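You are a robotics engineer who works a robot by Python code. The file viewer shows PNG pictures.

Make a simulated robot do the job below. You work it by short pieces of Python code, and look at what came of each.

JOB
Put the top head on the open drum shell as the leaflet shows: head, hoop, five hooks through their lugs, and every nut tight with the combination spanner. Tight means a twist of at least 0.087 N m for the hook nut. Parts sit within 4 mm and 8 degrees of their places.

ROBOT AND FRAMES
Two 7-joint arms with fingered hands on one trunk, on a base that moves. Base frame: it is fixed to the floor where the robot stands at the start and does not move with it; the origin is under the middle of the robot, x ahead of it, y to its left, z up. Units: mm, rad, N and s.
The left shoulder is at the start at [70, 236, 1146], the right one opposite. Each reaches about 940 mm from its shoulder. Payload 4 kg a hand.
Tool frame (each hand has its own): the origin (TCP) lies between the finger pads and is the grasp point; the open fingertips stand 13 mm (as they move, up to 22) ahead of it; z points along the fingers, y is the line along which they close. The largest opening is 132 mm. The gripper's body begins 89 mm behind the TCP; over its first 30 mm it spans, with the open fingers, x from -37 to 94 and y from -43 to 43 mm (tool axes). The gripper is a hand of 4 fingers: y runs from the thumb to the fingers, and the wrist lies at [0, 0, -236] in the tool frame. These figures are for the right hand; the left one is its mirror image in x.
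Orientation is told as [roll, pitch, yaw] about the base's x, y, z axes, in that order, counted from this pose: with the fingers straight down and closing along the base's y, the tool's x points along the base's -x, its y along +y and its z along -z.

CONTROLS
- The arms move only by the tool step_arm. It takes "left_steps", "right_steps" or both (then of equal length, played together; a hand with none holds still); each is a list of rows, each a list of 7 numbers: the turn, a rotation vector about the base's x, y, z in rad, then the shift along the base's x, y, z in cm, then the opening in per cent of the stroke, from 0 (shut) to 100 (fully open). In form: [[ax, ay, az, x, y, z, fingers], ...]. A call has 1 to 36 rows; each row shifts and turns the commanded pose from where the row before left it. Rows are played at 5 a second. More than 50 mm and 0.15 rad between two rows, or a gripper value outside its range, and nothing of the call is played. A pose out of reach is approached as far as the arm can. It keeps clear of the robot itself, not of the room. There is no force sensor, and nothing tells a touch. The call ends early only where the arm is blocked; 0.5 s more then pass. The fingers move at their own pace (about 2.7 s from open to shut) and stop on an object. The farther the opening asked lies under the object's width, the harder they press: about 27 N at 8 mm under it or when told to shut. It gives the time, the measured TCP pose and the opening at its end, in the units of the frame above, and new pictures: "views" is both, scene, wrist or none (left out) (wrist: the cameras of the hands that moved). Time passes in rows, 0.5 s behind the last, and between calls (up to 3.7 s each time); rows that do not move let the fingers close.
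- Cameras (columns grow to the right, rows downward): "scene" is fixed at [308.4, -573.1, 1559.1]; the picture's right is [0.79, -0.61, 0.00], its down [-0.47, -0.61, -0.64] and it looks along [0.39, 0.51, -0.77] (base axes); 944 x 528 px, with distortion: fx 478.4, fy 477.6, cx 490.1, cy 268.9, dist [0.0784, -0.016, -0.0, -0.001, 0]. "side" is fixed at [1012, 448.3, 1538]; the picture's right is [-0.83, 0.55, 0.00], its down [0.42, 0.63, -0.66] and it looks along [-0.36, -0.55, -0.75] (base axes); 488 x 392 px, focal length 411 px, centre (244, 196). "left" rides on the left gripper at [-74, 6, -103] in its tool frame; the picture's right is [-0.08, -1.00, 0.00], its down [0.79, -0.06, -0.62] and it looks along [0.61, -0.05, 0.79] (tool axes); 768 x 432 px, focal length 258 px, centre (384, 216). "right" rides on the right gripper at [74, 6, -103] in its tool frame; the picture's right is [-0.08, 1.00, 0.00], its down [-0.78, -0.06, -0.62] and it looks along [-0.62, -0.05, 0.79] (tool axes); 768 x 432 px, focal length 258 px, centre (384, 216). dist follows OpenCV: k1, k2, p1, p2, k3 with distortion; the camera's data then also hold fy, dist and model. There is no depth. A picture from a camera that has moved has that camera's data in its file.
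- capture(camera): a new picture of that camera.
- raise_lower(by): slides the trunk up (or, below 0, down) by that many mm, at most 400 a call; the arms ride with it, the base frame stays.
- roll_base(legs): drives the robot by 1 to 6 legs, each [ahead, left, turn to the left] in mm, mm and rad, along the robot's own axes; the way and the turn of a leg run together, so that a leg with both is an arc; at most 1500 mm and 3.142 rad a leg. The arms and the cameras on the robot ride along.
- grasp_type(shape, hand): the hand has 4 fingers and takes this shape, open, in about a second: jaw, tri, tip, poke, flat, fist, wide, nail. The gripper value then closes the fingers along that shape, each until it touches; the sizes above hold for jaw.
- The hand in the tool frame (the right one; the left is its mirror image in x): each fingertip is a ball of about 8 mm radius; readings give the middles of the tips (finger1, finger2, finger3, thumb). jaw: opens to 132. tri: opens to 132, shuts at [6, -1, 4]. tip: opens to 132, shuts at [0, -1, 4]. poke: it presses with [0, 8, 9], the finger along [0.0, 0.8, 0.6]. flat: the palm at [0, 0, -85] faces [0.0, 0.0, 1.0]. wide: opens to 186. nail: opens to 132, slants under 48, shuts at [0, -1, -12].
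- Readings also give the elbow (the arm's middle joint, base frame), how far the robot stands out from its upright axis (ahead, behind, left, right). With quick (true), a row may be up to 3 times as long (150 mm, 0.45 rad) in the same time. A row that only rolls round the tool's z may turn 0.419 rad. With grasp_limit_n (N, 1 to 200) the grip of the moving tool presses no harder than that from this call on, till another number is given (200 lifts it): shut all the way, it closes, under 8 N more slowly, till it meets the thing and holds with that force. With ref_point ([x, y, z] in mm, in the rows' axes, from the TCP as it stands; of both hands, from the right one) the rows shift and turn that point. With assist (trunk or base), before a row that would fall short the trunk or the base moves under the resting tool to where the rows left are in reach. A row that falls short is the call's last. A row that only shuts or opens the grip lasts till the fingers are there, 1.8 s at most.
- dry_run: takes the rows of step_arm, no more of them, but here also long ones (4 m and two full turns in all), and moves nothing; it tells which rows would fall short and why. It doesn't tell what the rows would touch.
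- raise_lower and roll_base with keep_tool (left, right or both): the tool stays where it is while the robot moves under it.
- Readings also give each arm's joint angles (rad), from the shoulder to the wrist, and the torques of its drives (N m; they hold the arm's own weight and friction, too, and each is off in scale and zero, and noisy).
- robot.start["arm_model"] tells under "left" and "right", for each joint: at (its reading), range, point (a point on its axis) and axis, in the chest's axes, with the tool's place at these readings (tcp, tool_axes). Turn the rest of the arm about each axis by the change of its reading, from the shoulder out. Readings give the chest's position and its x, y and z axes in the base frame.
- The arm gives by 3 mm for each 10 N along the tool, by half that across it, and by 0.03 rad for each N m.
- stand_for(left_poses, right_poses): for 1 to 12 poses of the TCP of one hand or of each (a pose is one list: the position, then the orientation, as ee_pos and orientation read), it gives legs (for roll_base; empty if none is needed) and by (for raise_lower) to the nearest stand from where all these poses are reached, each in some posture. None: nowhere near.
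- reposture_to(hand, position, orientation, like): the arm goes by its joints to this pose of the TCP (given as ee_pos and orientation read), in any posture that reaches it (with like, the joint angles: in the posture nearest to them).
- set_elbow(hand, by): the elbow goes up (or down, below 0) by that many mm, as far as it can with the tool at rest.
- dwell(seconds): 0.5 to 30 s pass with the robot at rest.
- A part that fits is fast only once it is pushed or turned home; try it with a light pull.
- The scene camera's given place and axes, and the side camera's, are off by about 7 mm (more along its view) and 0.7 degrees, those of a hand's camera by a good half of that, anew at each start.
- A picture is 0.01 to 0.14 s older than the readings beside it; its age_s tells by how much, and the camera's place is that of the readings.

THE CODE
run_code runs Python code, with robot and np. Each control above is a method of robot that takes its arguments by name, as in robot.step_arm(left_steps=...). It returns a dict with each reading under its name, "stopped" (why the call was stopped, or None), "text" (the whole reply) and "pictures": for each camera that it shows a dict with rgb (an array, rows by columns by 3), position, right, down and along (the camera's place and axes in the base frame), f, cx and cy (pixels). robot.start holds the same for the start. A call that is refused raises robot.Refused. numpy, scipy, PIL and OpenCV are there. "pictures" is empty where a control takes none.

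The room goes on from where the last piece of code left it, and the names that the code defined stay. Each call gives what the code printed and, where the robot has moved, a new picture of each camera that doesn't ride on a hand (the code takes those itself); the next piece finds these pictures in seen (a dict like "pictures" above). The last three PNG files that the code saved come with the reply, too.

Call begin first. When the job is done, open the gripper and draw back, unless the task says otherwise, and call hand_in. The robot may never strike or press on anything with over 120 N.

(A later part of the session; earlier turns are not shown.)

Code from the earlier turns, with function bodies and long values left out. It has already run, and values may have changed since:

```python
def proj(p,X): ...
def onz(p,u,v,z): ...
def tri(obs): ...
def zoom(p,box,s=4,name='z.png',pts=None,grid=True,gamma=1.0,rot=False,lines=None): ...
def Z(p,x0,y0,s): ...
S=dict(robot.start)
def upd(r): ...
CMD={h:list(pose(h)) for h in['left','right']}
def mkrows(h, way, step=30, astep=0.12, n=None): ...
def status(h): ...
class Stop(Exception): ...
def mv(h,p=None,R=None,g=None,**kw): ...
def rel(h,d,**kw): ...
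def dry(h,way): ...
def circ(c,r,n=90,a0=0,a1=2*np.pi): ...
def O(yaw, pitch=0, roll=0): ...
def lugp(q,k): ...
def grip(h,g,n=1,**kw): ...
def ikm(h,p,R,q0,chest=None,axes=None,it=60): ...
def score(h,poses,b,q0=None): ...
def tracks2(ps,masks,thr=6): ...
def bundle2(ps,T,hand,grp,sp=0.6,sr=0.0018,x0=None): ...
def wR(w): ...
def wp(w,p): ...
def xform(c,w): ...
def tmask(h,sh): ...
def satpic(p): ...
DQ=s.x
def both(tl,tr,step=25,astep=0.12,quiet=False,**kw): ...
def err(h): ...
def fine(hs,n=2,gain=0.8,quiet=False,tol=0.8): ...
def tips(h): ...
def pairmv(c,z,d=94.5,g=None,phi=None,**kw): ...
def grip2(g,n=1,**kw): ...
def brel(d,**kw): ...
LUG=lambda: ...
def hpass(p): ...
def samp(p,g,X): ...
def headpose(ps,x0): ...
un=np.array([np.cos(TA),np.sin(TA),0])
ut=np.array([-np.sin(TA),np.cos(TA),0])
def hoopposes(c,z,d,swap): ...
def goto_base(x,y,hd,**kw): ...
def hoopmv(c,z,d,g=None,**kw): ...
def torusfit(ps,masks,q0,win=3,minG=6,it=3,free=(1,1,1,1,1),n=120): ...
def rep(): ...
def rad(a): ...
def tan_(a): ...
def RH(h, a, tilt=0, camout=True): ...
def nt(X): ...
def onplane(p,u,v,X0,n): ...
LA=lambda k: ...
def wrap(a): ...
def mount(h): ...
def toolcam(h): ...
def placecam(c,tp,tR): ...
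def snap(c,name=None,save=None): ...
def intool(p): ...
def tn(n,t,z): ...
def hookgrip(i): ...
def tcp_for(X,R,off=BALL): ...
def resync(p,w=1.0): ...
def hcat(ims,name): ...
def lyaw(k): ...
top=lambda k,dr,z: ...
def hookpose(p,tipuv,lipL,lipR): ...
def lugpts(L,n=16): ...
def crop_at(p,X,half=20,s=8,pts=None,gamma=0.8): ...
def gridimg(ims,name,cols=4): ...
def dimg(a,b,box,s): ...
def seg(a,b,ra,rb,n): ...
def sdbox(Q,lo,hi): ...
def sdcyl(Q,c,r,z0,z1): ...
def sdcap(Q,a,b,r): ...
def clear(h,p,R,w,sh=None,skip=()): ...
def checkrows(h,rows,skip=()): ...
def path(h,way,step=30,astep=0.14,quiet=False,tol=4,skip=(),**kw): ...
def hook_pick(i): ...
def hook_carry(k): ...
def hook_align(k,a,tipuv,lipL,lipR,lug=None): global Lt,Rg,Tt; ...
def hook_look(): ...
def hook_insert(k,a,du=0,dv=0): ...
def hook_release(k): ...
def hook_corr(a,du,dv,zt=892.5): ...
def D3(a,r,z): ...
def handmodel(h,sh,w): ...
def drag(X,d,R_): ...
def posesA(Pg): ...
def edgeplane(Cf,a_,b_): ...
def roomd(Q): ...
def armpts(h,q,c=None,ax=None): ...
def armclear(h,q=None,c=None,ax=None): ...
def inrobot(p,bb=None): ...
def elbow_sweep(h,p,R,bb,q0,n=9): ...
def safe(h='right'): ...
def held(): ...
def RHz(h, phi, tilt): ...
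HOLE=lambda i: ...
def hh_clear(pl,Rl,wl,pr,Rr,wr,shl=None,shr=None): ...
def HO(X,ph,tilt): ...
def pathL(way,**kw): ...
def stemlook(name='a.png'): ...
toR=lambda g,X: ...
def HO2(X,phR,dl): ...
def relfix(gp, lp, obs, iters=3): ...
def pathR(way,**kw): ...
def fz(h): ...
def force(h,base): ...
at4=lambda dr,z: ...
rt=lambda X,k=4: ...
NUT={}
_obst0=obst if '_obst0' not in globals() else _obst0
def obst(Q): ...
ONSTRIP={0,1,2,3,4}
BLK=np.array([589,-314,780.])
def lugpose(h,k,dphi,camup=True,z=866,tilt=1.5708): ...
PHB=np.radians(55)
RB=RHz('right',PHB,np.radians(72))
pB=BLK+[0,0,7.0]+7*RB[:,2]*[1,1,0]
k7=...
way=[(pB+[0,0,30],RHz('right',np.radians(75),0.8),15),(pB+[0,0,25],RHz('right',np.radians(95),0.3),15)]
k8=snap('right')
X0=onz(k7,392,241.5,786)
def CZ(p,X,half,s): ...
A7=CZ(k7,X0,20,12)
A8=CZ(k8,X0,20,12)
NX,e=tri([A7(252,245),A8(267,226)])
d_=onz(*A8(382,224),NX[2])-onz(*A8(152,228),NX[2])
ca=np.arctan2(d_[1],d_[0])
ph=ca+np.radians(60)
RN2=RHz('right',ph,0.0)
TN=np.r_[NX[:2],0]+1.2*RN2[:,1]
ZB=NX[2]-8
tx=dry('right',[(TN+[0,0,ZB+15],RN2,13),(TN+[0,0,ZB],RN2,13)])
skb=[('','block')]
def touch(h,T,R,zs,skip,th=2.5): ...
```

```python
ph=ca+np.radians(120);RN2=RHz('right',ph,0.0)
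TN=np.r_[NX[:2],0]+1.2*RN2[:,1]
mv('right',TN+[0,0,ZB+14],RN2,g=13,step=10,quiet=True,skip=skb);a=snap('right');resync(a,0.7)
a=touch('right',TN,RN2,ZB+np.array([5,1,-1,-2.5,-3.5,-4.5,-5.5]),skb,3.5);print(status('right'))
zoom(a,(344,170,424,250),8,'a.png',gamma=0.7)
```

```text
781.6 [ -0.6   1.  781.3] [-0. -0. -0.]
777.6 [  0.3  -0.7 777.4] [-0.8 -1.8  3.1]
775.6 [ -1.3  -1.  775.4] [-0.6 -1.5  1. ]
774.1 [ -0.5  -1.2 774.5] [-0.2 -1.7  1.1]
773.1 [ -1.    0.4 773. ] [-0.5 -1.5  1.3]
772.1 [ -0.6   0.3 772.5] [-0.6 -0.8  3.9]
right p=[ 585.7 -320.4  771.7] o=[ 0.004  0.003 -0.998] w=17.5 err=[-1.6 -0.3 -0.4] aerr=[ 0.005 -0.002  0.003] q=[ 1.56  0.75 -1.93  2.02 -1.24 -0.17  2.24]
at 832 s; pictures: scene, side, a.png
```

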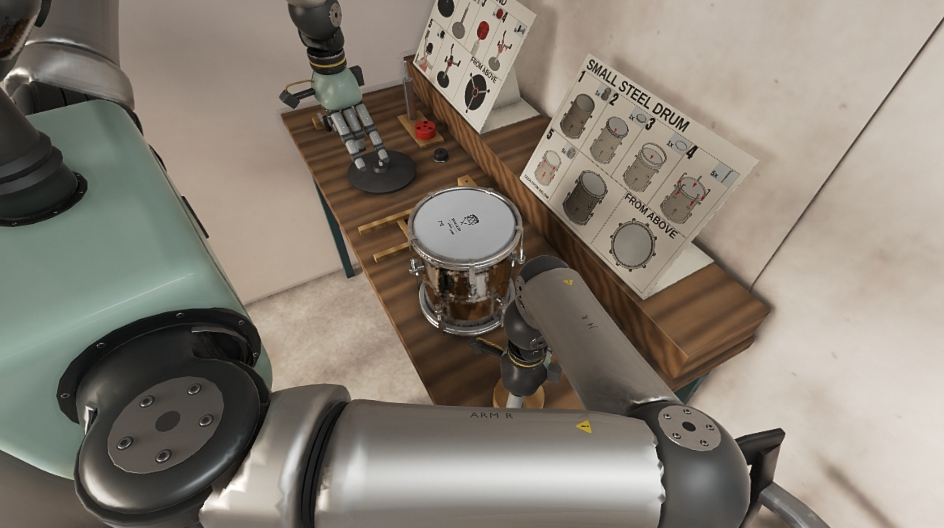

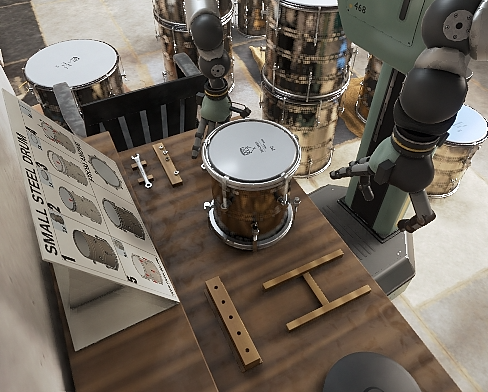

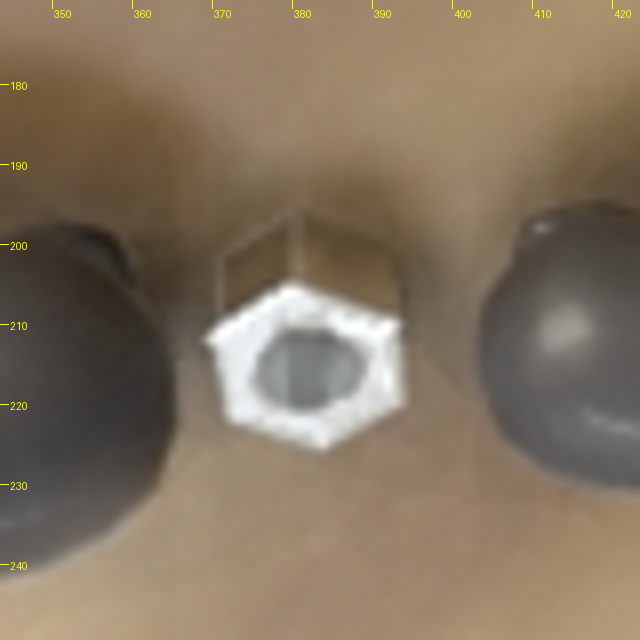

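```python
ZB=774.8
def lowest(R,nut=True):
    P=[(np.array([0,-14,-12.5]),9.7),(np.array([0,11,-10.7]),7.6)]+[(np.array([sx*5.5,y,-2.5]),0.7) for sx in(-1,1) for y in(-6,5)]+[(np.array([sx*10,-32,-19.5])+9*np.array([0,np.cos(a),np.sin(a)]),0) for sx in(-1,1) for a in np.linspace(0,np.pi,7)]
    if nut:P+=[(np.array([5.8*np.cos(a),5.8*np.sin(a)-1.5,z]),0) for a in np.arange(6)*np.pi/3 for z in(-2,-10)]
    return min((R@p)[2]-r for p,r in P)
def tiltway(X,seq,marg=2.0):
    way=[]
    for ph_,tl in seq:
        R=RHz('right',np.radians(ph_),tl);p=np.r_[X[:2],0]-R@np.array([0,-1.5,-6]);p[2]=ZB+marg-lowest(R);way.append((p,R))
    return way
wayT=tiltway(NX,[(118,0.1),(103,0.4),(78,0.8),(62,1.15),(60,1.3)])
print([np.round(w[0][2]-ZB,1) for w in wayT]);tx=dry('right',wayT);print(tx[:200])
if tx.startswith('every'):
    grip('right',0,2,grasp_limit_n=5);print(S['right_grip_width'])
    path('right',wayT,step=10,astep=0.149,skip=skb,quiet=True);a=snap('right');print(S['right_grip_width'],a['tp'])
    ims=[zoom(a,(344,170,424,250),8,None,gamma=0.7)]
    grip('right',14,2);a=snap('right');ims.append(zoom(a,(344,170,424,250),8,None,gamma=0.7));hcat(ims,'a.png')
```

```text
[np.float64(0.8), np.float64(2.5), np.float64(4.9), np.float64(6.8), np.float64(8.8)]
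every row is in reach
right fingertips at the last pose, as now bent (base frame): [[675.0, -370.0, 808.0], [599.0, -334.0, 786.0], [670.0, -383.0, 764.0], [569.0, -319.0, 786.0]]
7.2
REFUSED clearance (-13.3, 'wrist', 'chair', 12)
Traceback (most recent call last):
  File "code200", line 15, in <module>
    path('right',wayT,step=10,astep=0.149,skip=skb,quiet=True);a=snap('right');print(S['right_grip_width'],a['tp'])
    ~~~~^^^^^^^^^^^^^^^^^^^^^^^^^^^^^^^^^^^^^^^^^^^^^^^^^^^^^^
  File "code63", line 67, in path
    if c[0]<tol:print('REFUSED clearance',c);raise Stop()
                                             ^^^^^^^^^^^^
Stop
at 833 s; pictures: scene, side
```

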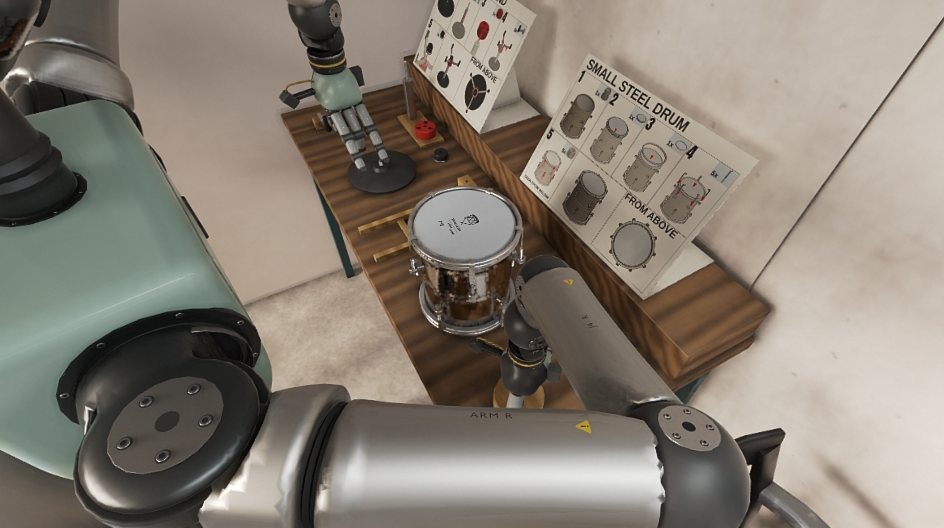

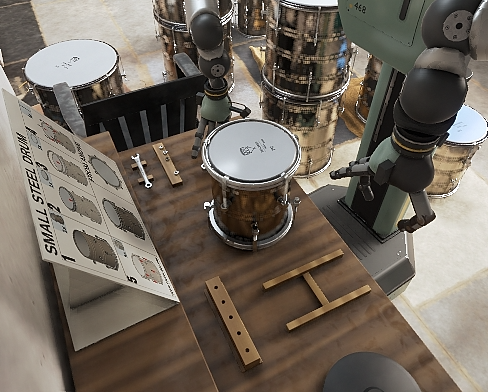

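```python
for fin in([(74,0.8),(55,1.1),(46,1.27)],[(76,0.8),(57,1.1),(50,1.25)]):
    wayT=tiltway(NX,[(118,0.1),(103,0.4)]+fin);rows,e=mkrows('right',wayT,10,0.149);ck=checkrows('right',rows,skb);tx=dry('right',wayT);print(ck,tx[:120],len(rows))
    if ck[0]>8 and tx.startswith('every'):break
else:raise Stop()
path('right',wayT,step=10,astep=0.149,skip=skb,quiet=True);a=snap('right');print(S['right_grip_width'],a['tp'])
ims=[zoom(a,(344,170,424,250),8,None,gamma=0.7)]
grip('right',14,2);a=snap('right');ims.append(zoom(a,(344,170,424,250),8,None,gamma=0.7));hcat(ims,'a.png')
```

```text
(11.2, 'sparetip', 'table', 11) every row is in reach
right fingertips at the last pose, as now bent (base frame): [[661.0, -388.0, 807.0], [592.0, -333 14
6.2 [ 590.892 -318.661  783.094]
at 837 s; pictures: scene, side, a.png
```

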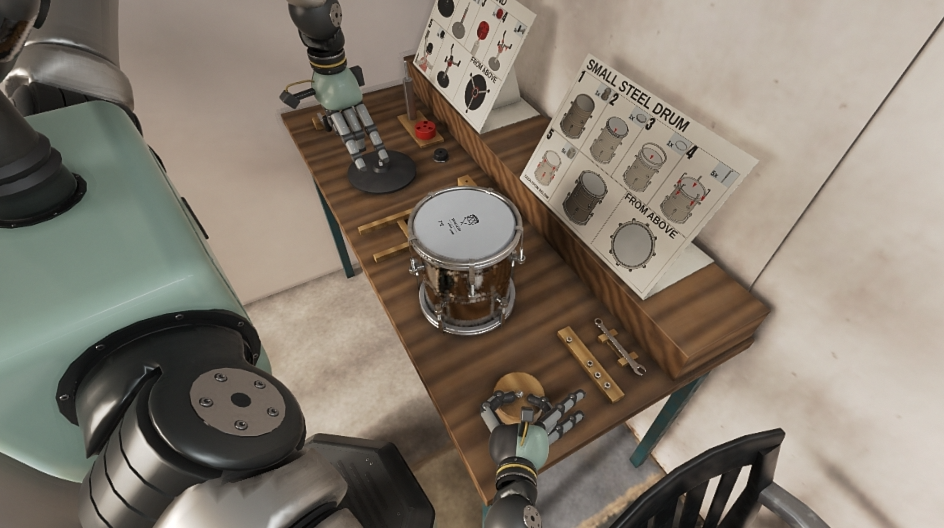

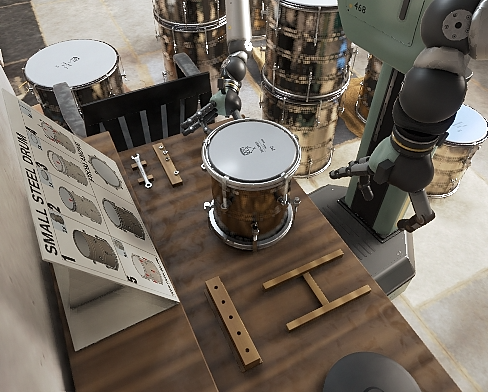

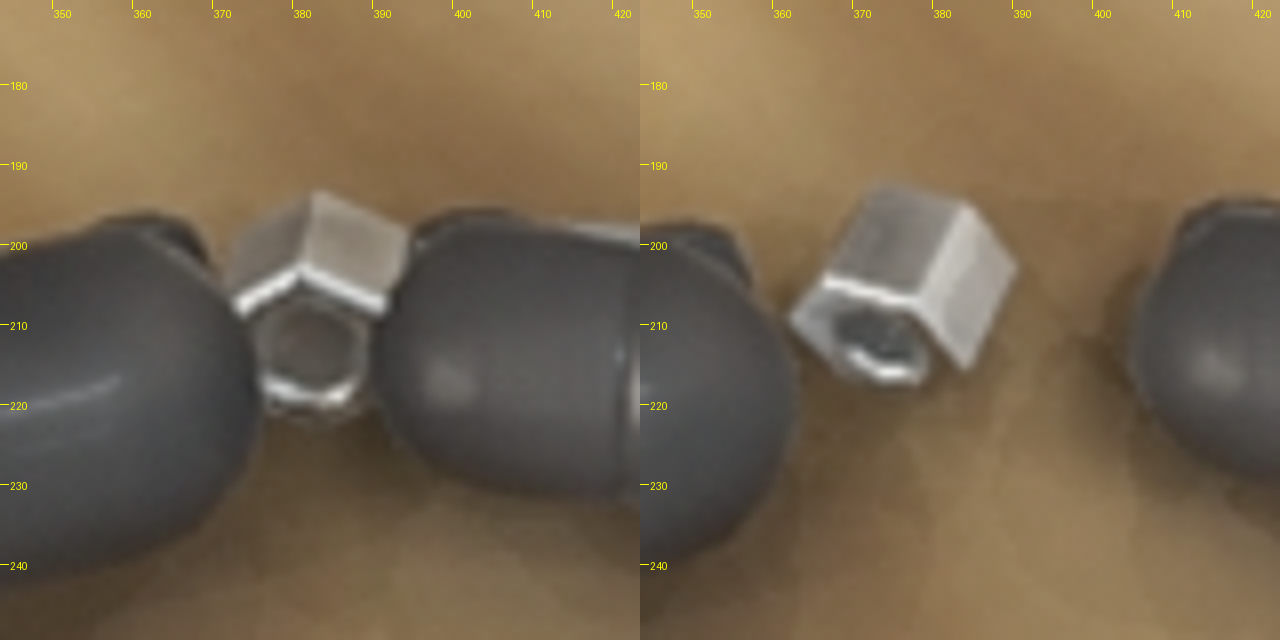

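```python
Qa=Z(a,344,170,8);e1=onz(*Qa(915-640,303),ZB+11.8);e2=onz(*Qa(965-640,205),ZB+11.8);print(np.degrees(np.arctan2(*(e2-e1)[[1,0]])),np.linalg.norm(e2-e1))
NS=onz(*Qa(895-640,245),ZB+11.8);print(NS);azN=np.arctan2(*(e2-e1)[[1,0]])
p0=CMD['right'][0]
way=[(p0+[0,0,18],None,14),(p0+[0,0,28],RHz('right',np.radians(75),0.8),14),(p0+[0,0,28],RHz('right',np.radians(115),0.3),14),(np.r_[NS[:2],ZB+20],O(azN),14)]
path('right',way,step=15,astep=0.149,skip=skb);robot.dwell(seconds=0.5)
k9=snap('right');resync(k9,0.7);crop_at(k9,NS,24,16,pts=[NS]).save('a.png')
```

```text
22.81786892523346 7.567896062189305
[ 586.316 -317.136  786.6  ]
right p=[ 585.5 -319.7  792.5] o=[0.004 0.004 0.402] w=19.0 err=[-0.8 -2.6 -2.3] aerr=[0.002 0.005 0.004] q=[ 1.66  0.74 -2.    2.06 -1.22 -0.1   0.88]
at 843 s; pictures: scene, side, a.png
```

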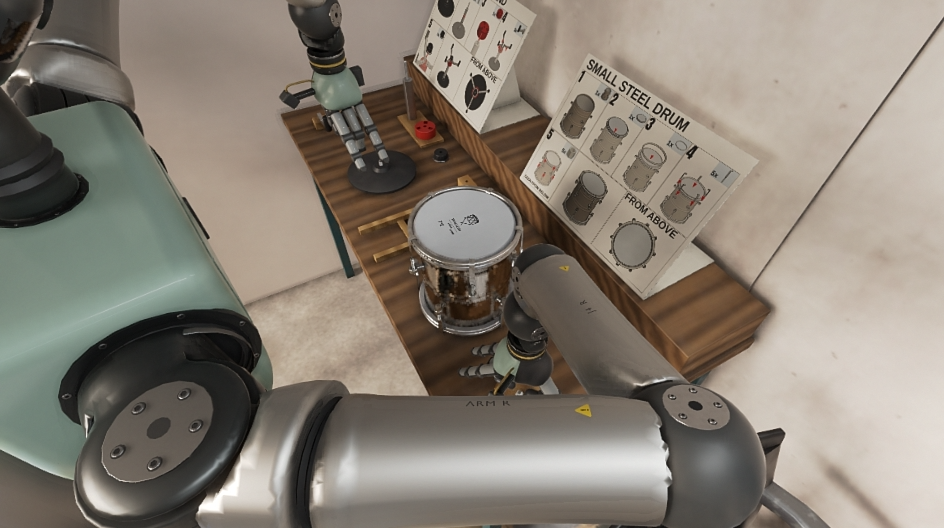

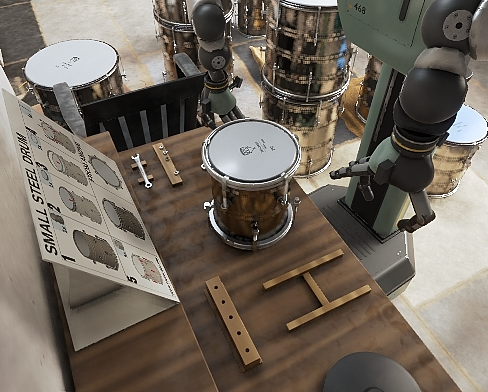

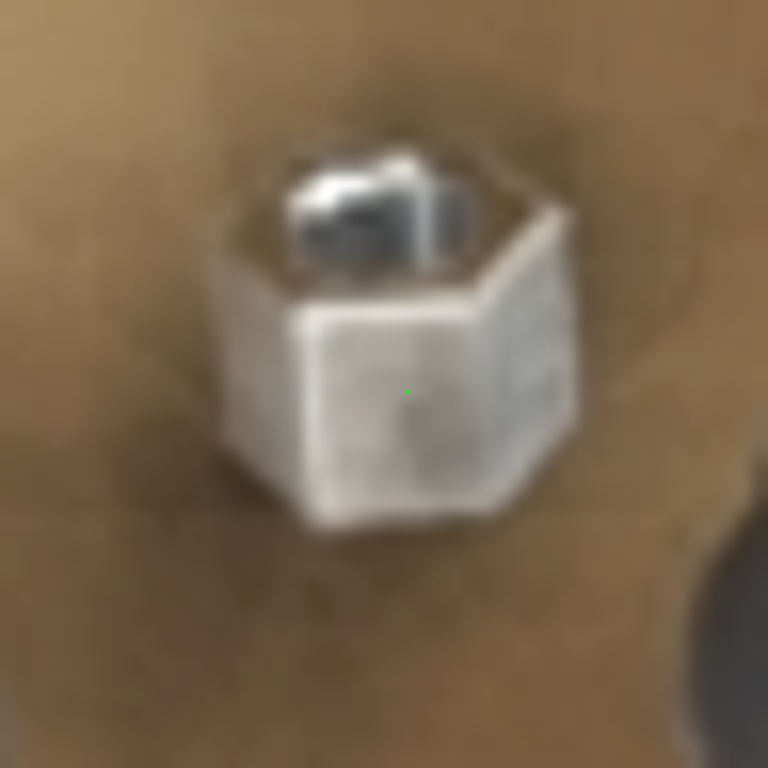

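```python
A9=CZ(k9,NS,24,16)
cs=[onz(*A9(*c),ZB+11.3) for c in[(300,305),(480,297),(497,510),(315,527)]];NS=np.mean(cs,0)
d_=cs[2]+cs[3]-cs[0]-cs[1];azN=np.arctan2(d_[1],d_[0]);d2=cs[1]+cs[2]-cs[0]-cs[3];print(NS,np.degrees(azN),np.degrees(np.arctan2(d2[1],d2[0]))-90,np.linalg.norm(d_)/2,np.linalg.norm(d2)/2)
RN3=O(azN);TN=np.r_[NS[:2],0]+1.2*RN3[:,1]-1.3*RN3[:,0]
a=touch('right',TN,RN3,ZB+np.array([6,2,0,-1.5,-2.5,-3.5,-4.5]),skb,2.5)
zoom(a,(344,170,424,250),8,'a.png',gamma=0.7)
```

```text
[ 587.436 -317.068  786.1  ] 22.81733661632855 23.54373350341467 8.325019380760835 5.7808653484882075
780.8 [  0.5   0.1 782. ] [-0. -0. -0.]
776.8 [  0.2  -0.6 777.9] [-0.2 -1.   0.7]
774.8 [ -0.5   2.  775.1] [ 0.6 -0.8  0. ]
773.3 [ -0.5  -0.3 774.1] [-0.5 -0.7  0.6]
772.3 [  0.4   0.2 773.5] [-0.7 -0.5  1.6]
771.3 [  0.6  -0.  773.5] [-0.   0.6  0.8]
770.3 [  1.3   0.  773.6] [-1.6 -0.2  6.3]
at 847 s; pictures: scene, side, a.png
```

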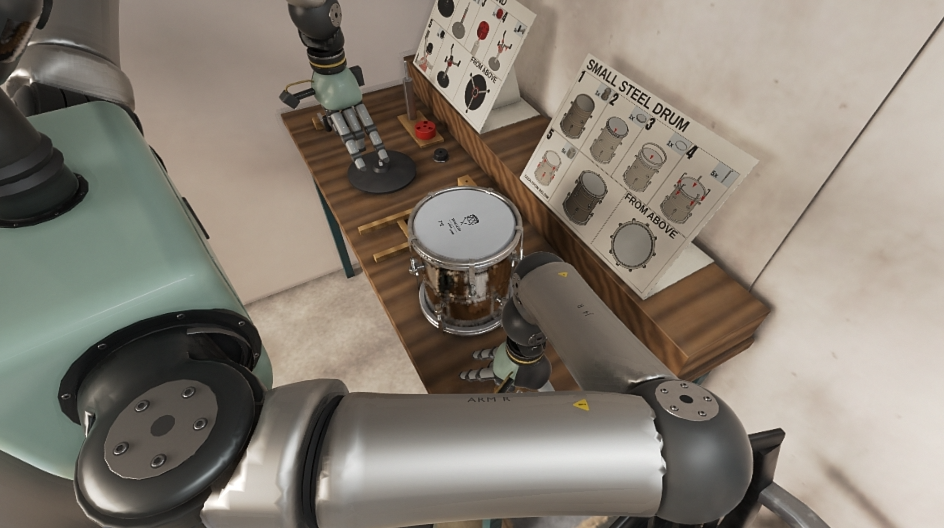

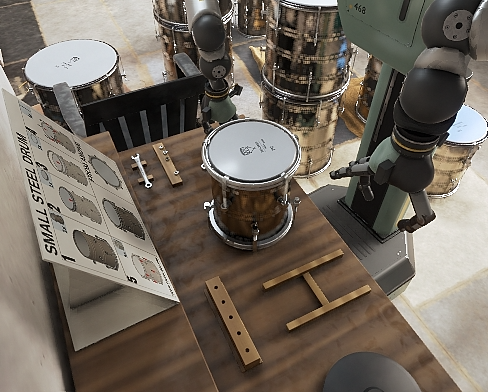

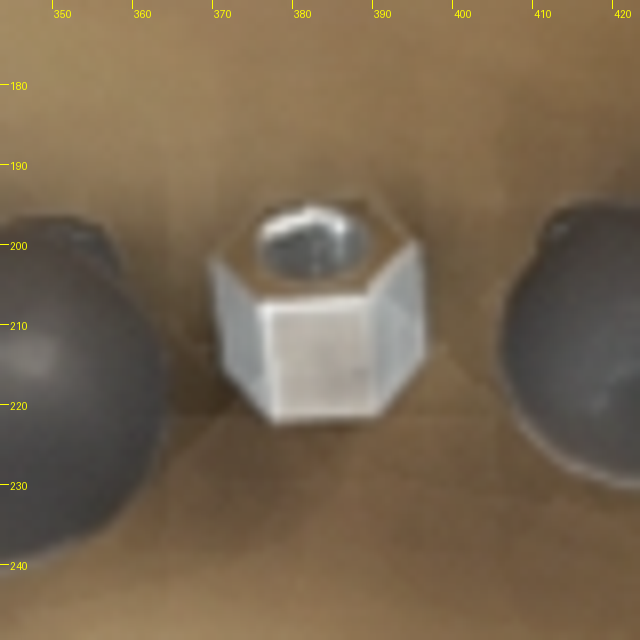

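```python
rel('right',[0,0,1.0],quiet=True,skip=skb)
grip('right',0,3,grasp_limit_n=5);a=snap('right');print(S['right_grip_width'],S['right_fingertips'][1::2]);ims=[zoom(a,(354,180,414,240),7,None,gamma=0.7)]
rel('right',[0,0,8],step=2,quiet=True,skip=skb);a=snap('right');print(S['right_grip_width'],S['right_fingertips'][1::2]);ims.append(zoom(a,(354,180,414,240),7,None,gamma=0.7))
upd(robot.dwell(seconds=10));a=snap('right');print(S['right_grip_width'],S['right_fingertips']);ims.append(zoom(a,(354,180,414,240),7,None,gamma=0.7))
hcat(ims,'a.png')
```

```text
8.3 [[0.0, 10.8, -11.8], [0.4, -14.5, -12.7]]
3.3 [[-0.1, 9.1, -10.9], [-0.3, -12.8, -11.8]]
3.6 [[23.5, 81.9, 2.4], [-0.1, 9.1, -10.9], [-22.8, 82.9, 1.2], [-0.3, -12.8, -11.8]]
at 860 s; pictures: scene, side, a.png
```

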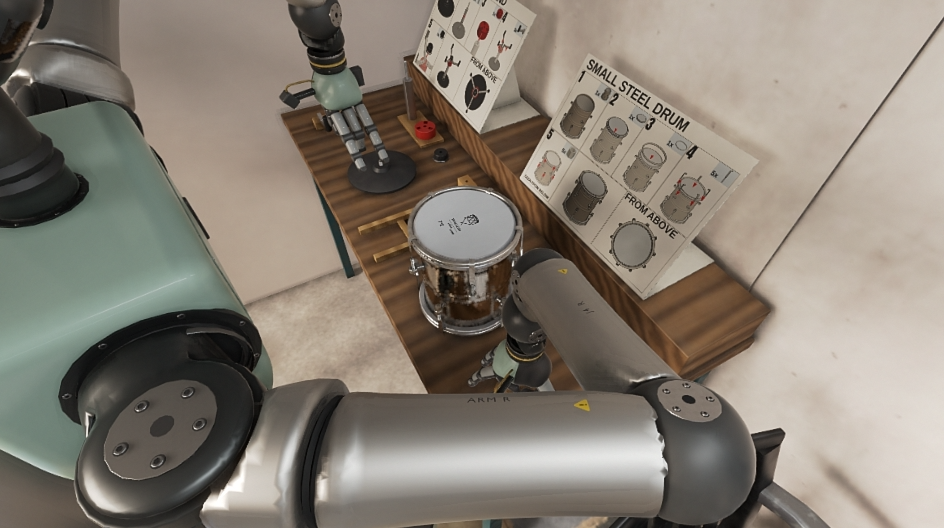

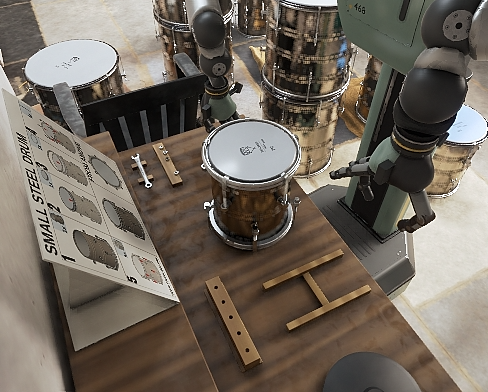

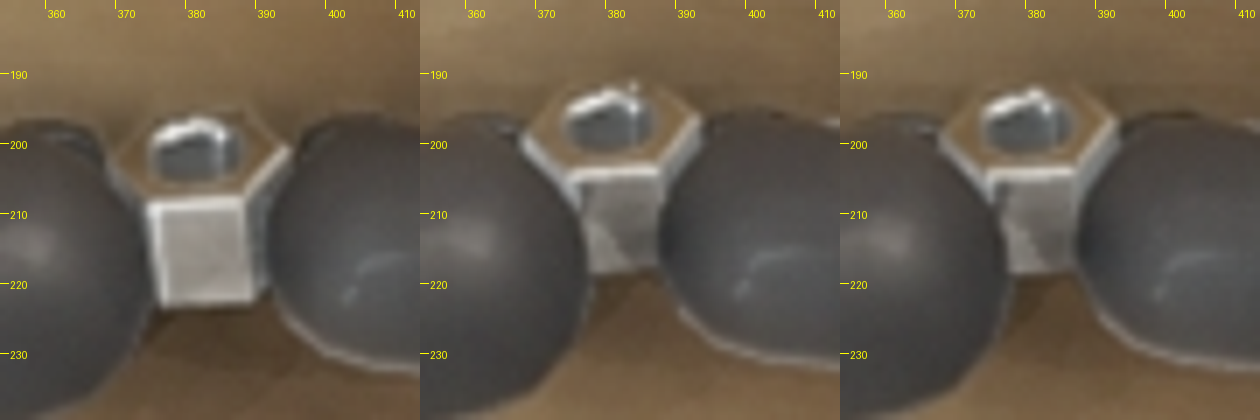

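```python
NC=np.array([1.0,-1.8,-4.2])   # nut centre in the right tool frame
def under(k,d,z,dr=0,h='right',c=None):
    R=RH(h,LA(k)+np.radians(d),np.pi/2,camout=False);X=np.r_[(lugp(DQ,k) if c is None else c)[:2],z]+dr*rad(LA(k)+np.radians(d));return X-R@NC,R
p0=CMD['right'][0]
way=[(p0+[0,0,35],None),(np.array([600,-300,830.]),O(-0.6)),(np.array([600,-280,840.]),RHz('right',np.radians(105),0.4)),(np.array([595,-260,850.]),RHz('right',np.radians(75),0.8)),(np.array([585,-230,860.]),RHz('right',np.radians(55),1.26)),under(1,-15,866,28)]
tx=dry('right',way);print(tx[:200],[clear('right',*under(1,d,z),4) for d,z in[(-15,860),(-35,860),(-35,867),(10,867)]])
if tx.startswith('every'):
    pathR(way,step=20,astep=0.13);robot.dwell(seconds=0.5);print(S['right_grip_width'],S['right_elbow'])
    s1=snap('right');resync(s1,0.6);L1_=lugp(DQ,1)
    zoom(s1,(324,110,444,230),8,'a.png',gamma=0.7,pts=[*circ(L1_-[0,0,9.9],8.2,16),L1_,L1_-[0,0,19],s1['tp']+s1['tR']@(NC+[4,0,0])])
```

```text
every row is in reach
right fingertips at the last pose, as now bent (base frame): [[649.0, -229.0, 888.0], [587.0, -187.0, 865.0], [649.0, -230.0, 842.0], [571.0, -173.0, 865.0]] [(5.7, 'thumbtip', 'hook1'), (5.7, 'thumbtip', 'hook1'), (1.0, 'thumbtip', 'hook1'), (1.0, 'thumbtip', 'hook1')]
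hand-hand (303.8, 'sparetip', 'thumbdist')
right p=[ 588.7 -175.5  865.1] o=[-1.616  1.565  2.32 ] w=3.6 err=[ 0.1 -1.9  0.1] aerr=[ 0.004  0.004 -0.005] q=[ 0.68  1.   -1.91  2.14  0.87  0.03  2.22]
3.6 [346.8, -630.8, 1025.5]
at 867 s; pictures: scene, side, a.png
```

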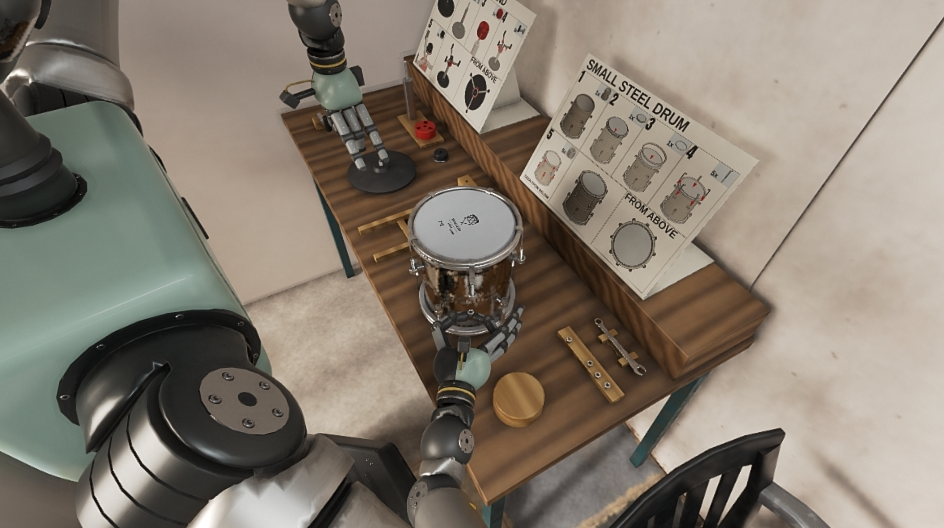

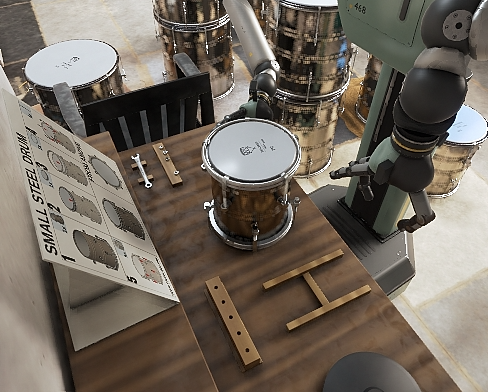

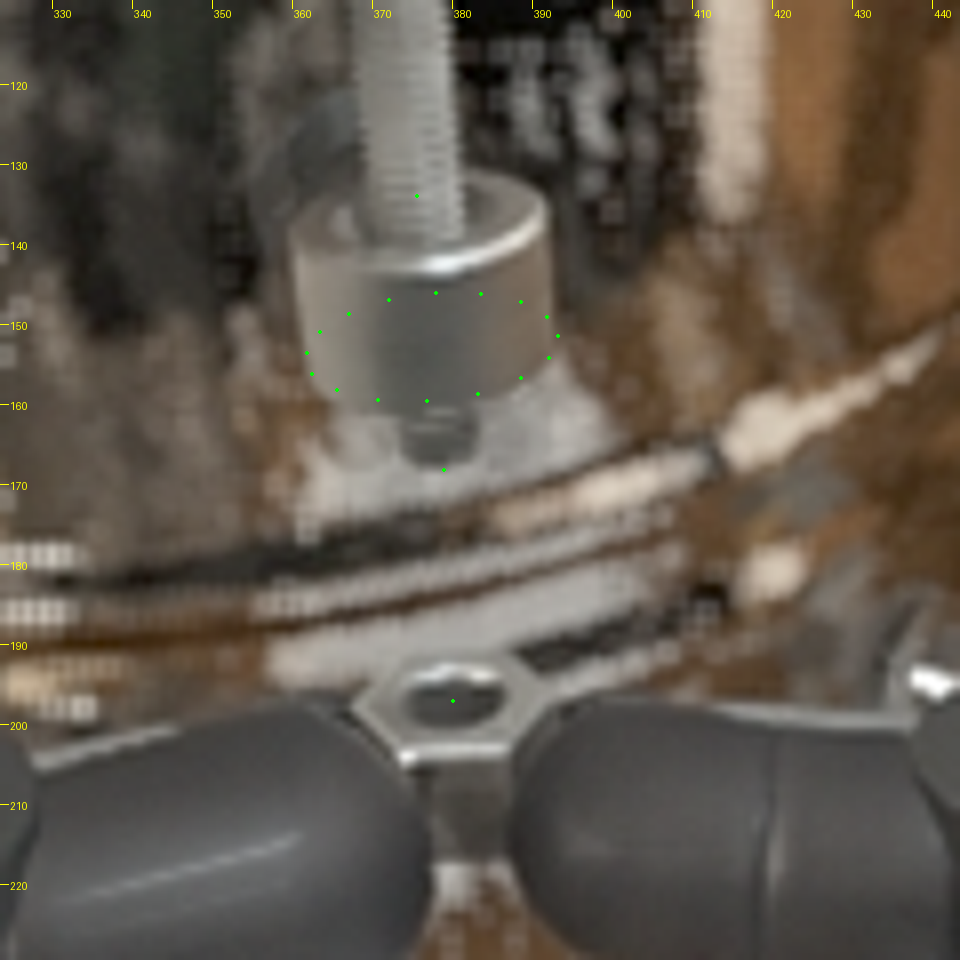

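```python
sk1=[('tip','hook'),('tip','lug'),('dist','hook'),('dist','lug')]
mv('right',*under(1,12,862,24),step=10,astep=0.1,quiet=True);robot.dwell(seconds=0.5);s2=snap('right')
mv('right',*under(1,-36,862,24),step=10,astep=0.1,quiet=True);robot.dwell(seconds=0.5);s3=snap('right')
SE=L1_-[0,0,17]
hcat([crop_at(s,SE,20,12,pts=[SE],gamma=0.7) for s in(s1,s2,s3)],'a.png')
```

```text
REFUSED clearance (2.0, 'box', 'block', 4)
Traceback (most recent call last):
  File "code206", line 2, in <module>
    mv('right',*under(1,12,862,24),step=10,astep=0.1,quiet=True);robot.dwell(seconds=0.5);s2=snap('right')
    ~~^^^^^^^^^^^^^^^^^^^^^^^^^^^^^^^^^^^^^^^^^^^^^^^^^^^^^^^^^^
  File "code5", line 65, in mv
    def mv(h,p=None,R=None,g=None,**kw): return path(h,[(p,R,g)],**kw)
                                                ~~~~^^^^^^^^^^^^^^^^^^
  File "code63", line 67, in path
    if c[0]<tol:print('REFUSED clearance',c);raise Stop()
                                             ^^^^^^^^^^^^
Stop
at 867 s; pictures: none, as the robot has not moved
```

```python
def obst(Q):
    D=_obst0(Q);N=np.c_[Q@un,Q@ut,Q[:,2]]
    D['nutrest']=sdbox(N,[771,-312,740],[800,-143,754]);D['sprest']=sdbox(N,[832,-292,740],[872,-155,758]);D['block']=sdcyl(Q,[589,-316],44,740,775.5)
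    for i in ONSTRIP:D[f'nut{i}']=sdcyl(Q,NUT[i],5.8,752,762)
    return D
mv('right',*under(1,12,863,24),step=10,astep=0.1,quiet=True);robot.dwell(seconds=0.5);s2=snap('right')
mv('right',*under(1,-36,863,24),step=10,astep=0.1,quiet=True);robot.dwell(seconds=0.5);s3=snap('right')
SE=L1_-[0,0,17]
hcat([crop_at(s,SE,20,12,pts=[SE],gamma=0.7) for s in(s1,s2,s3)],'a.png')
```

```text
at 872 s; pictures: scene, side, a.png
```

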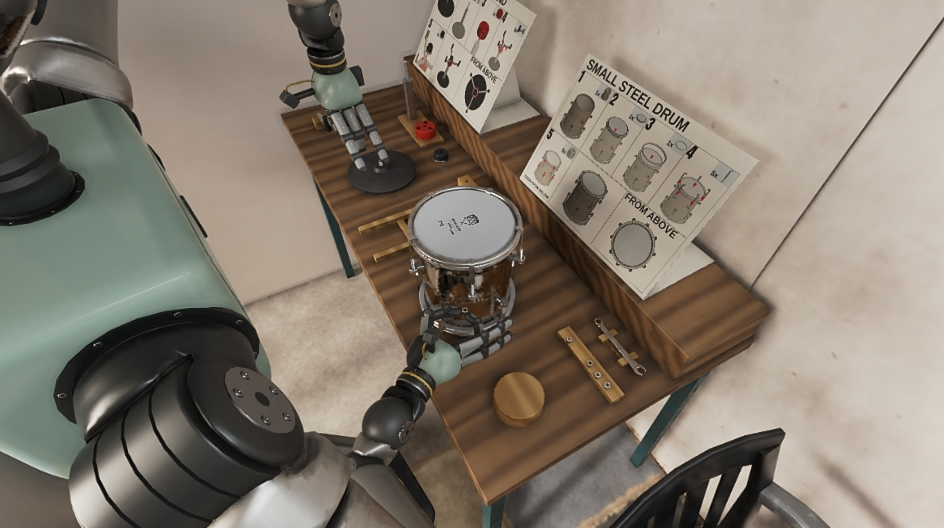

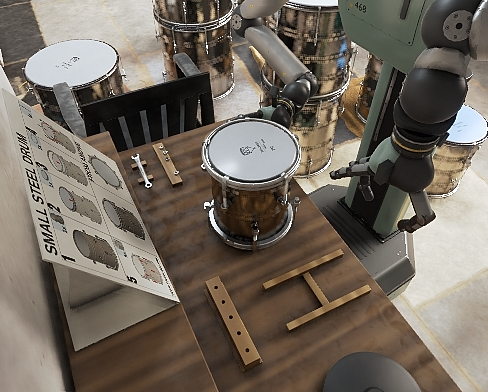

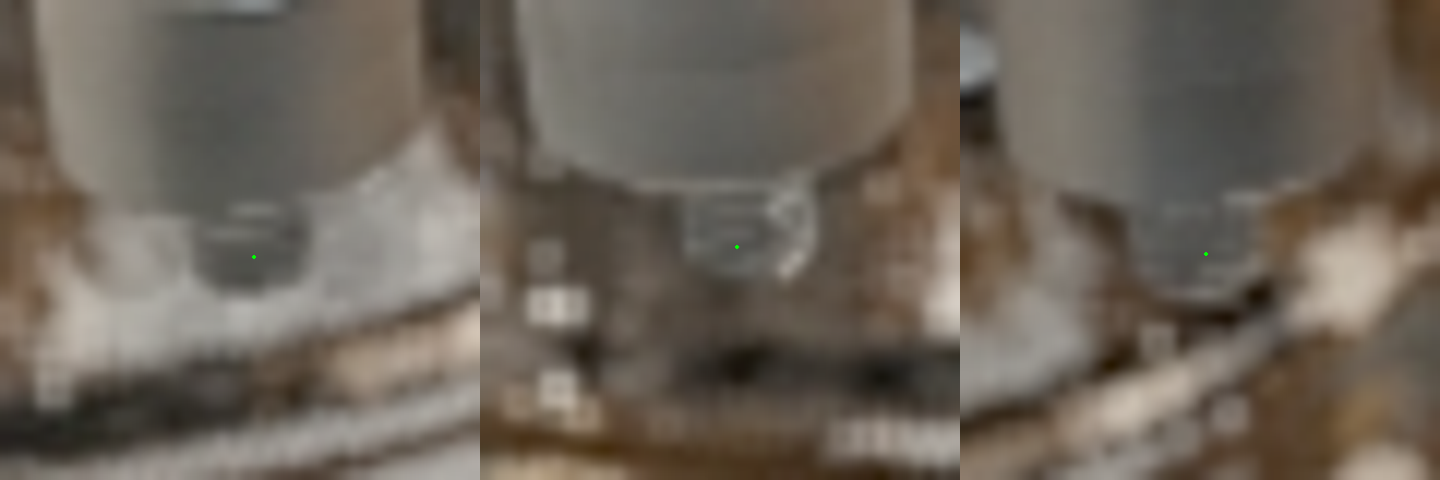

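```python
SE1,e=tri([CZ(s1,SE,20,12)(252,265),CZ(s2,SE,20,12)(271,247),CZ(s3,SE,20,12)(236,268)]);print(SE1,rt(SE1,1),e)
resync(s3,0.6)
def nutlook(h='right',s=7):
    a=snap(h);w=a['tp']+a['tR']@(NC+[4*(1 if h=='right' else -1),0,0]);return a,w,zoom(a,(356,160,406,225),s,None,gamma=0.7)
ims=[]
mv('right',*under(1,-36,SE1[2]-4-6,0,c=SE1),step=6,quiet=True,skip=sk1)
for g_ in(4,2,0.5,-1):
    mv('right',*under(1,-36,SE1[2]-4-g_,0,c=SE1),step=3,quiet=True,skip=sk1);a,w,im=nutlook();ims.append(im);print(g_,np.round(w-SE1,1),S['right_grip_width'])
hcat(ims,'a.png')
```

```text
[ 604.675 -154.25   872.128] [ -1.3   0.2 872.1] [array([ 0.1, -0.1]), array([-0.1,  0.5]), array([-0.2, -0.4])]
4 [-1.   0.9 -2. ] 3.6
2 [-0.4 -0.2 -0.4] 3.6
0.5 [-0.5  0.2  1.1] 3.7
-1 [-0.2 -0.2  3.3] 3.7
at 875 s; pictures: scene, side, a.png
```

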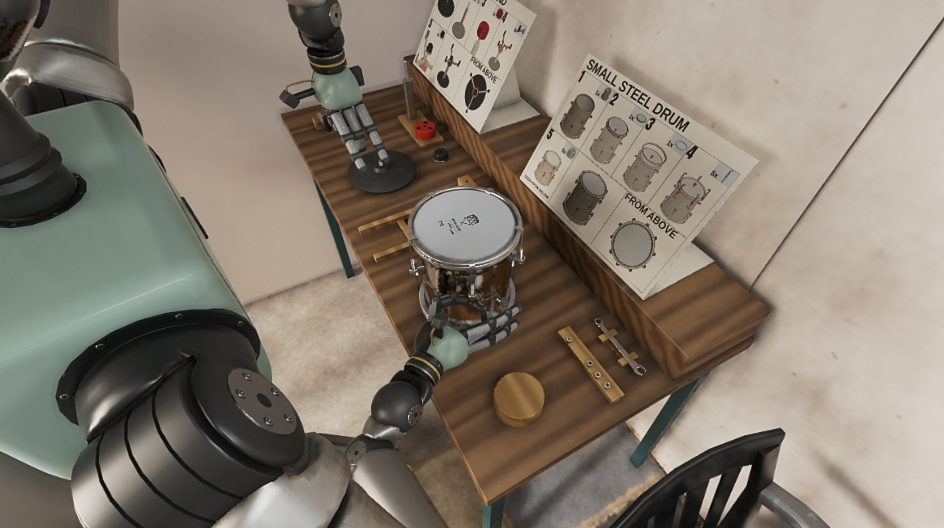

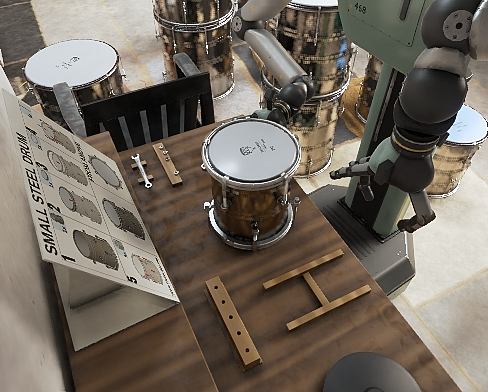

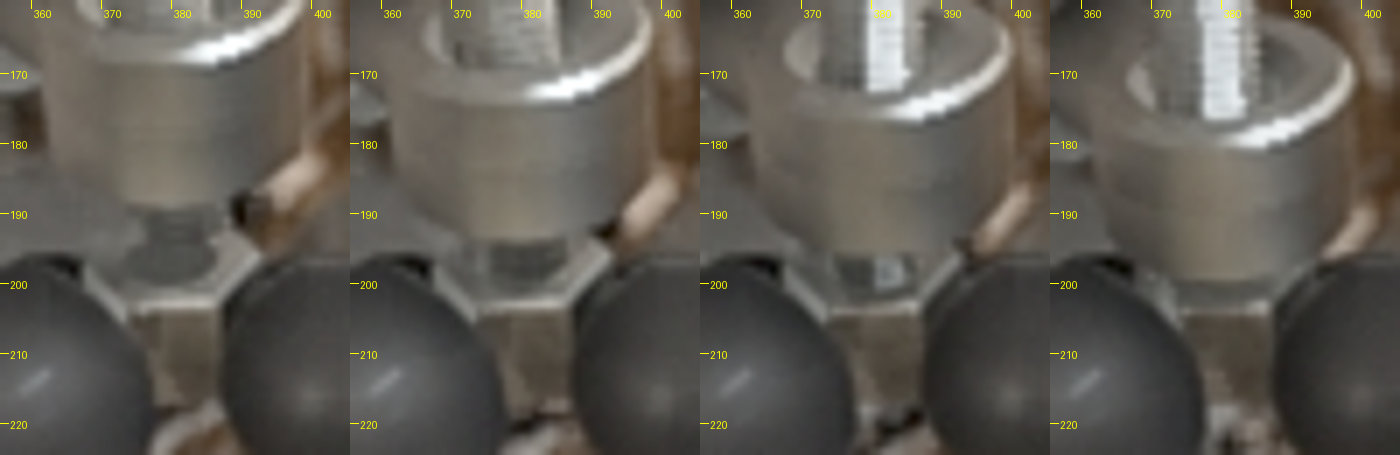

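```python
def hookcrop(a,c,s=4):
    u,v=proj(a,np.r_[c[:2],900])[0]
    return zoom(a,(u-30,v-100,u+30,v+100),s,None,gamma=0.7,pts=[np.r_[c[:2],z] for z in(889,905,910,915,920)])
hcat([hookcrop(s3,SE1),hookcrop(a,SE1)],'a.png');print(force('right',fz('right')[1]))
```

```text
[-0. -0. -0.]
at 875 s; pictures: a.png
```

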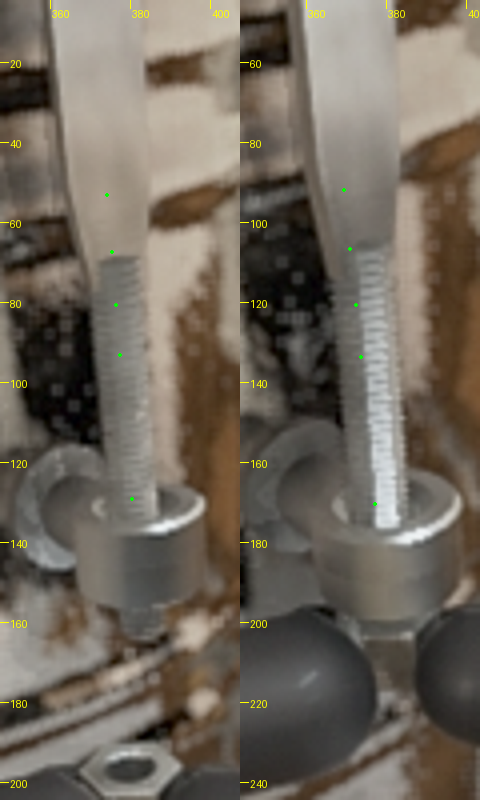

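```python
zN=SE1[2]-4+0.7
ims=[];base=fz('right')[1]
path('right',[under(1,d,zN,0,c=SE1) for d in(-24,-12,0,12)],step=3,astep=0.07,quiet=True,skip=sk1,tol=2);a,w,im=nutlook();ims.append(im);print(np.round(w-SE1,1),S['right_grip_width'],S['right_fingertips'][1::2]);h1=hookcrop(a,SE1)
base=fz('right')[1]
for dz in(-1.5,-3,-4.5):
    mv('right',*under(1,12,zN+dz,0,c=SE1),step=2,quiet=True,skip=sk1,tol=2);a,w,im=nutlook();ims.append(im);F=force('right',base);print(np.round(w-SE1,1),S['right_grip_width'],F)
    if F[2]>4:break
hcat(ims,'a.png');hcat([h1,hookcrop(a,SE1)],'b.png')
```

```text
[-0.4 -0.6  1.9] 4.3 [[-0.1, 9.1, -10.9], [-0.2, -13.3, -11.5]]
[-0.2 -0.3  1.4] 4.0 [ 0.6 -0.3  2.2]
[-0.2 -0.7  0.5] 3.9 [-0.4 -0.9  4.7]
at 879 s; pictures: scene, side, a.png, b.png
```

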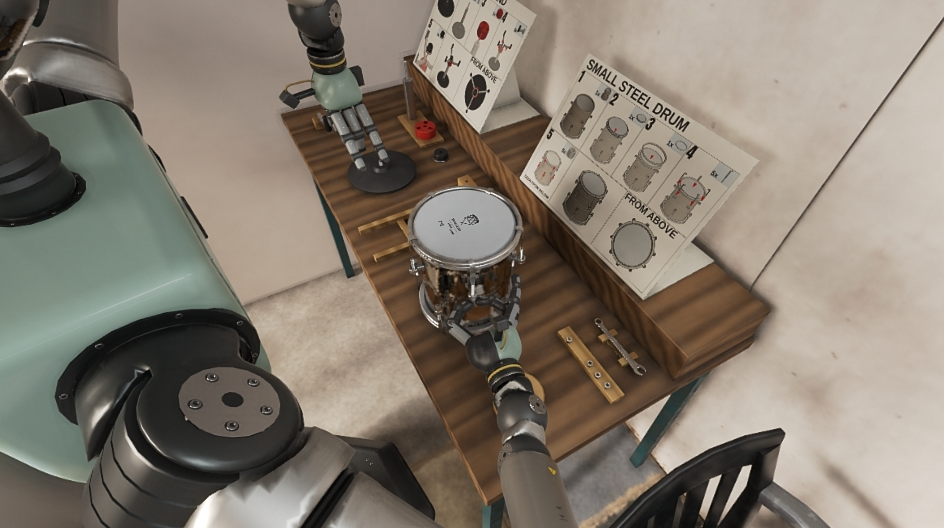

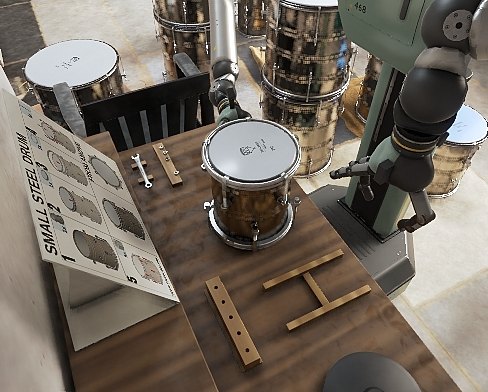

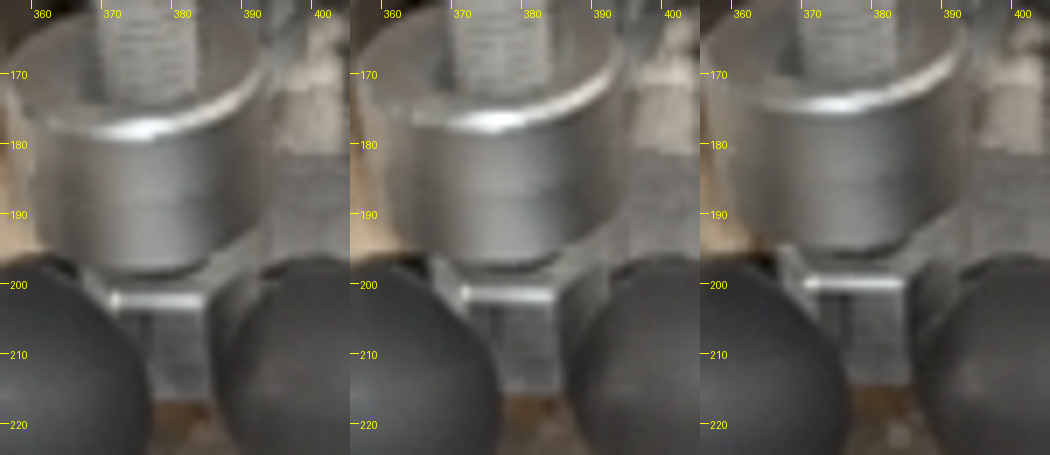

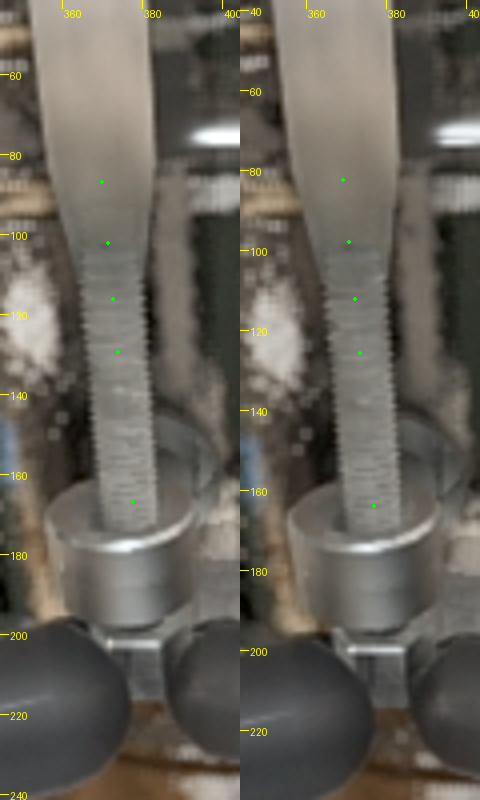

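```python
mv('right',*under(1,12,zN-1.2,0,c=SE1),step=2,quiet=True,skip=sk1,tol=2)
grip('right',10,2);a,w,im=nutlook();ims=[im];print(S['right_grip_width'])
mv('right',*under(1,12,zN-5,14,c=SE1),step=5,quiet=True,skip=sk1,tol=1)
mv('right',*under(1,-12,840,45,c=SE1),step=10,quiet=True,skip=sk1);robot.dwell(seconds=0.5)
s4=snap('right');hcat([im,crop_at(s4,SE1+[0,0,4],30,12,pts=[SE1],gamma=0.7)],'a.png');print(rt(s4['position'],1))
```

```text
13.5
REFUSED clearance (3.8, 'box', 'block', 0)
Traceback (most recent call last):
  File "code211", line 4, in <module>
    mv('right',*under(1,-12,840,45,c=SE1),step=10,quiet=True,skip=sk1);robot.dwell(seconds=0.5)
    ~~^^^^^^^^^^^^^^^^^^^^^^^^^^^^^^^^^^^^^^^^^^^^^^^^^^^^^^^^^^^^^^^^
  File "code5", line 65, in mv
    def mv(h,p=None,R=None,g=None,**kw): return path(h,[(p,R,g)],**kw)
                                                ~~~~^^^^^^^^^^^^^^^^^^
  File "code63", line 67, in path
    if c[0]<tol:print('REFUSED clearance',c);raise Stop()
                                             ^^^^^^^^^^^^
Stop
at 882 s; pictures: scene, side
```

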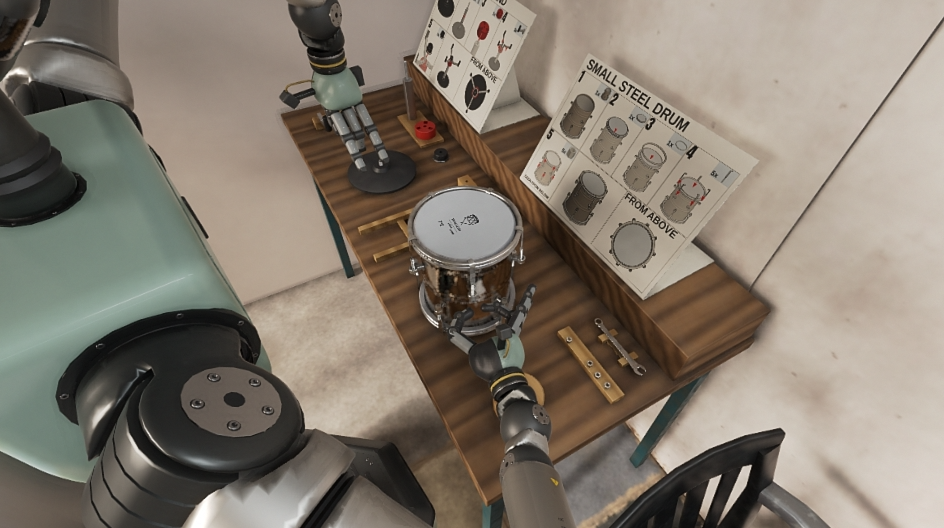

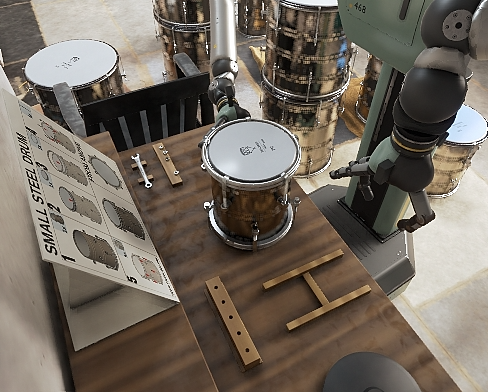

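```python
path('right',[under(1,-30,868,25,c=SE1),under(1,-34,835,40,c=SE1)],step=10,quiet=True,skip=sk1,tol=2);robot.dwell(seconds=0.5)
s4=snap('right');hcat([im,crop_at(s4,SE1+[0,0,4],30,12,pts=[SE1],gamma=0.7)],'a.png');print(rt(s4['position'],1))
```

```text
[116.7 -71.  905.9]
at 885 s; pictures: scene, side, a.png
```

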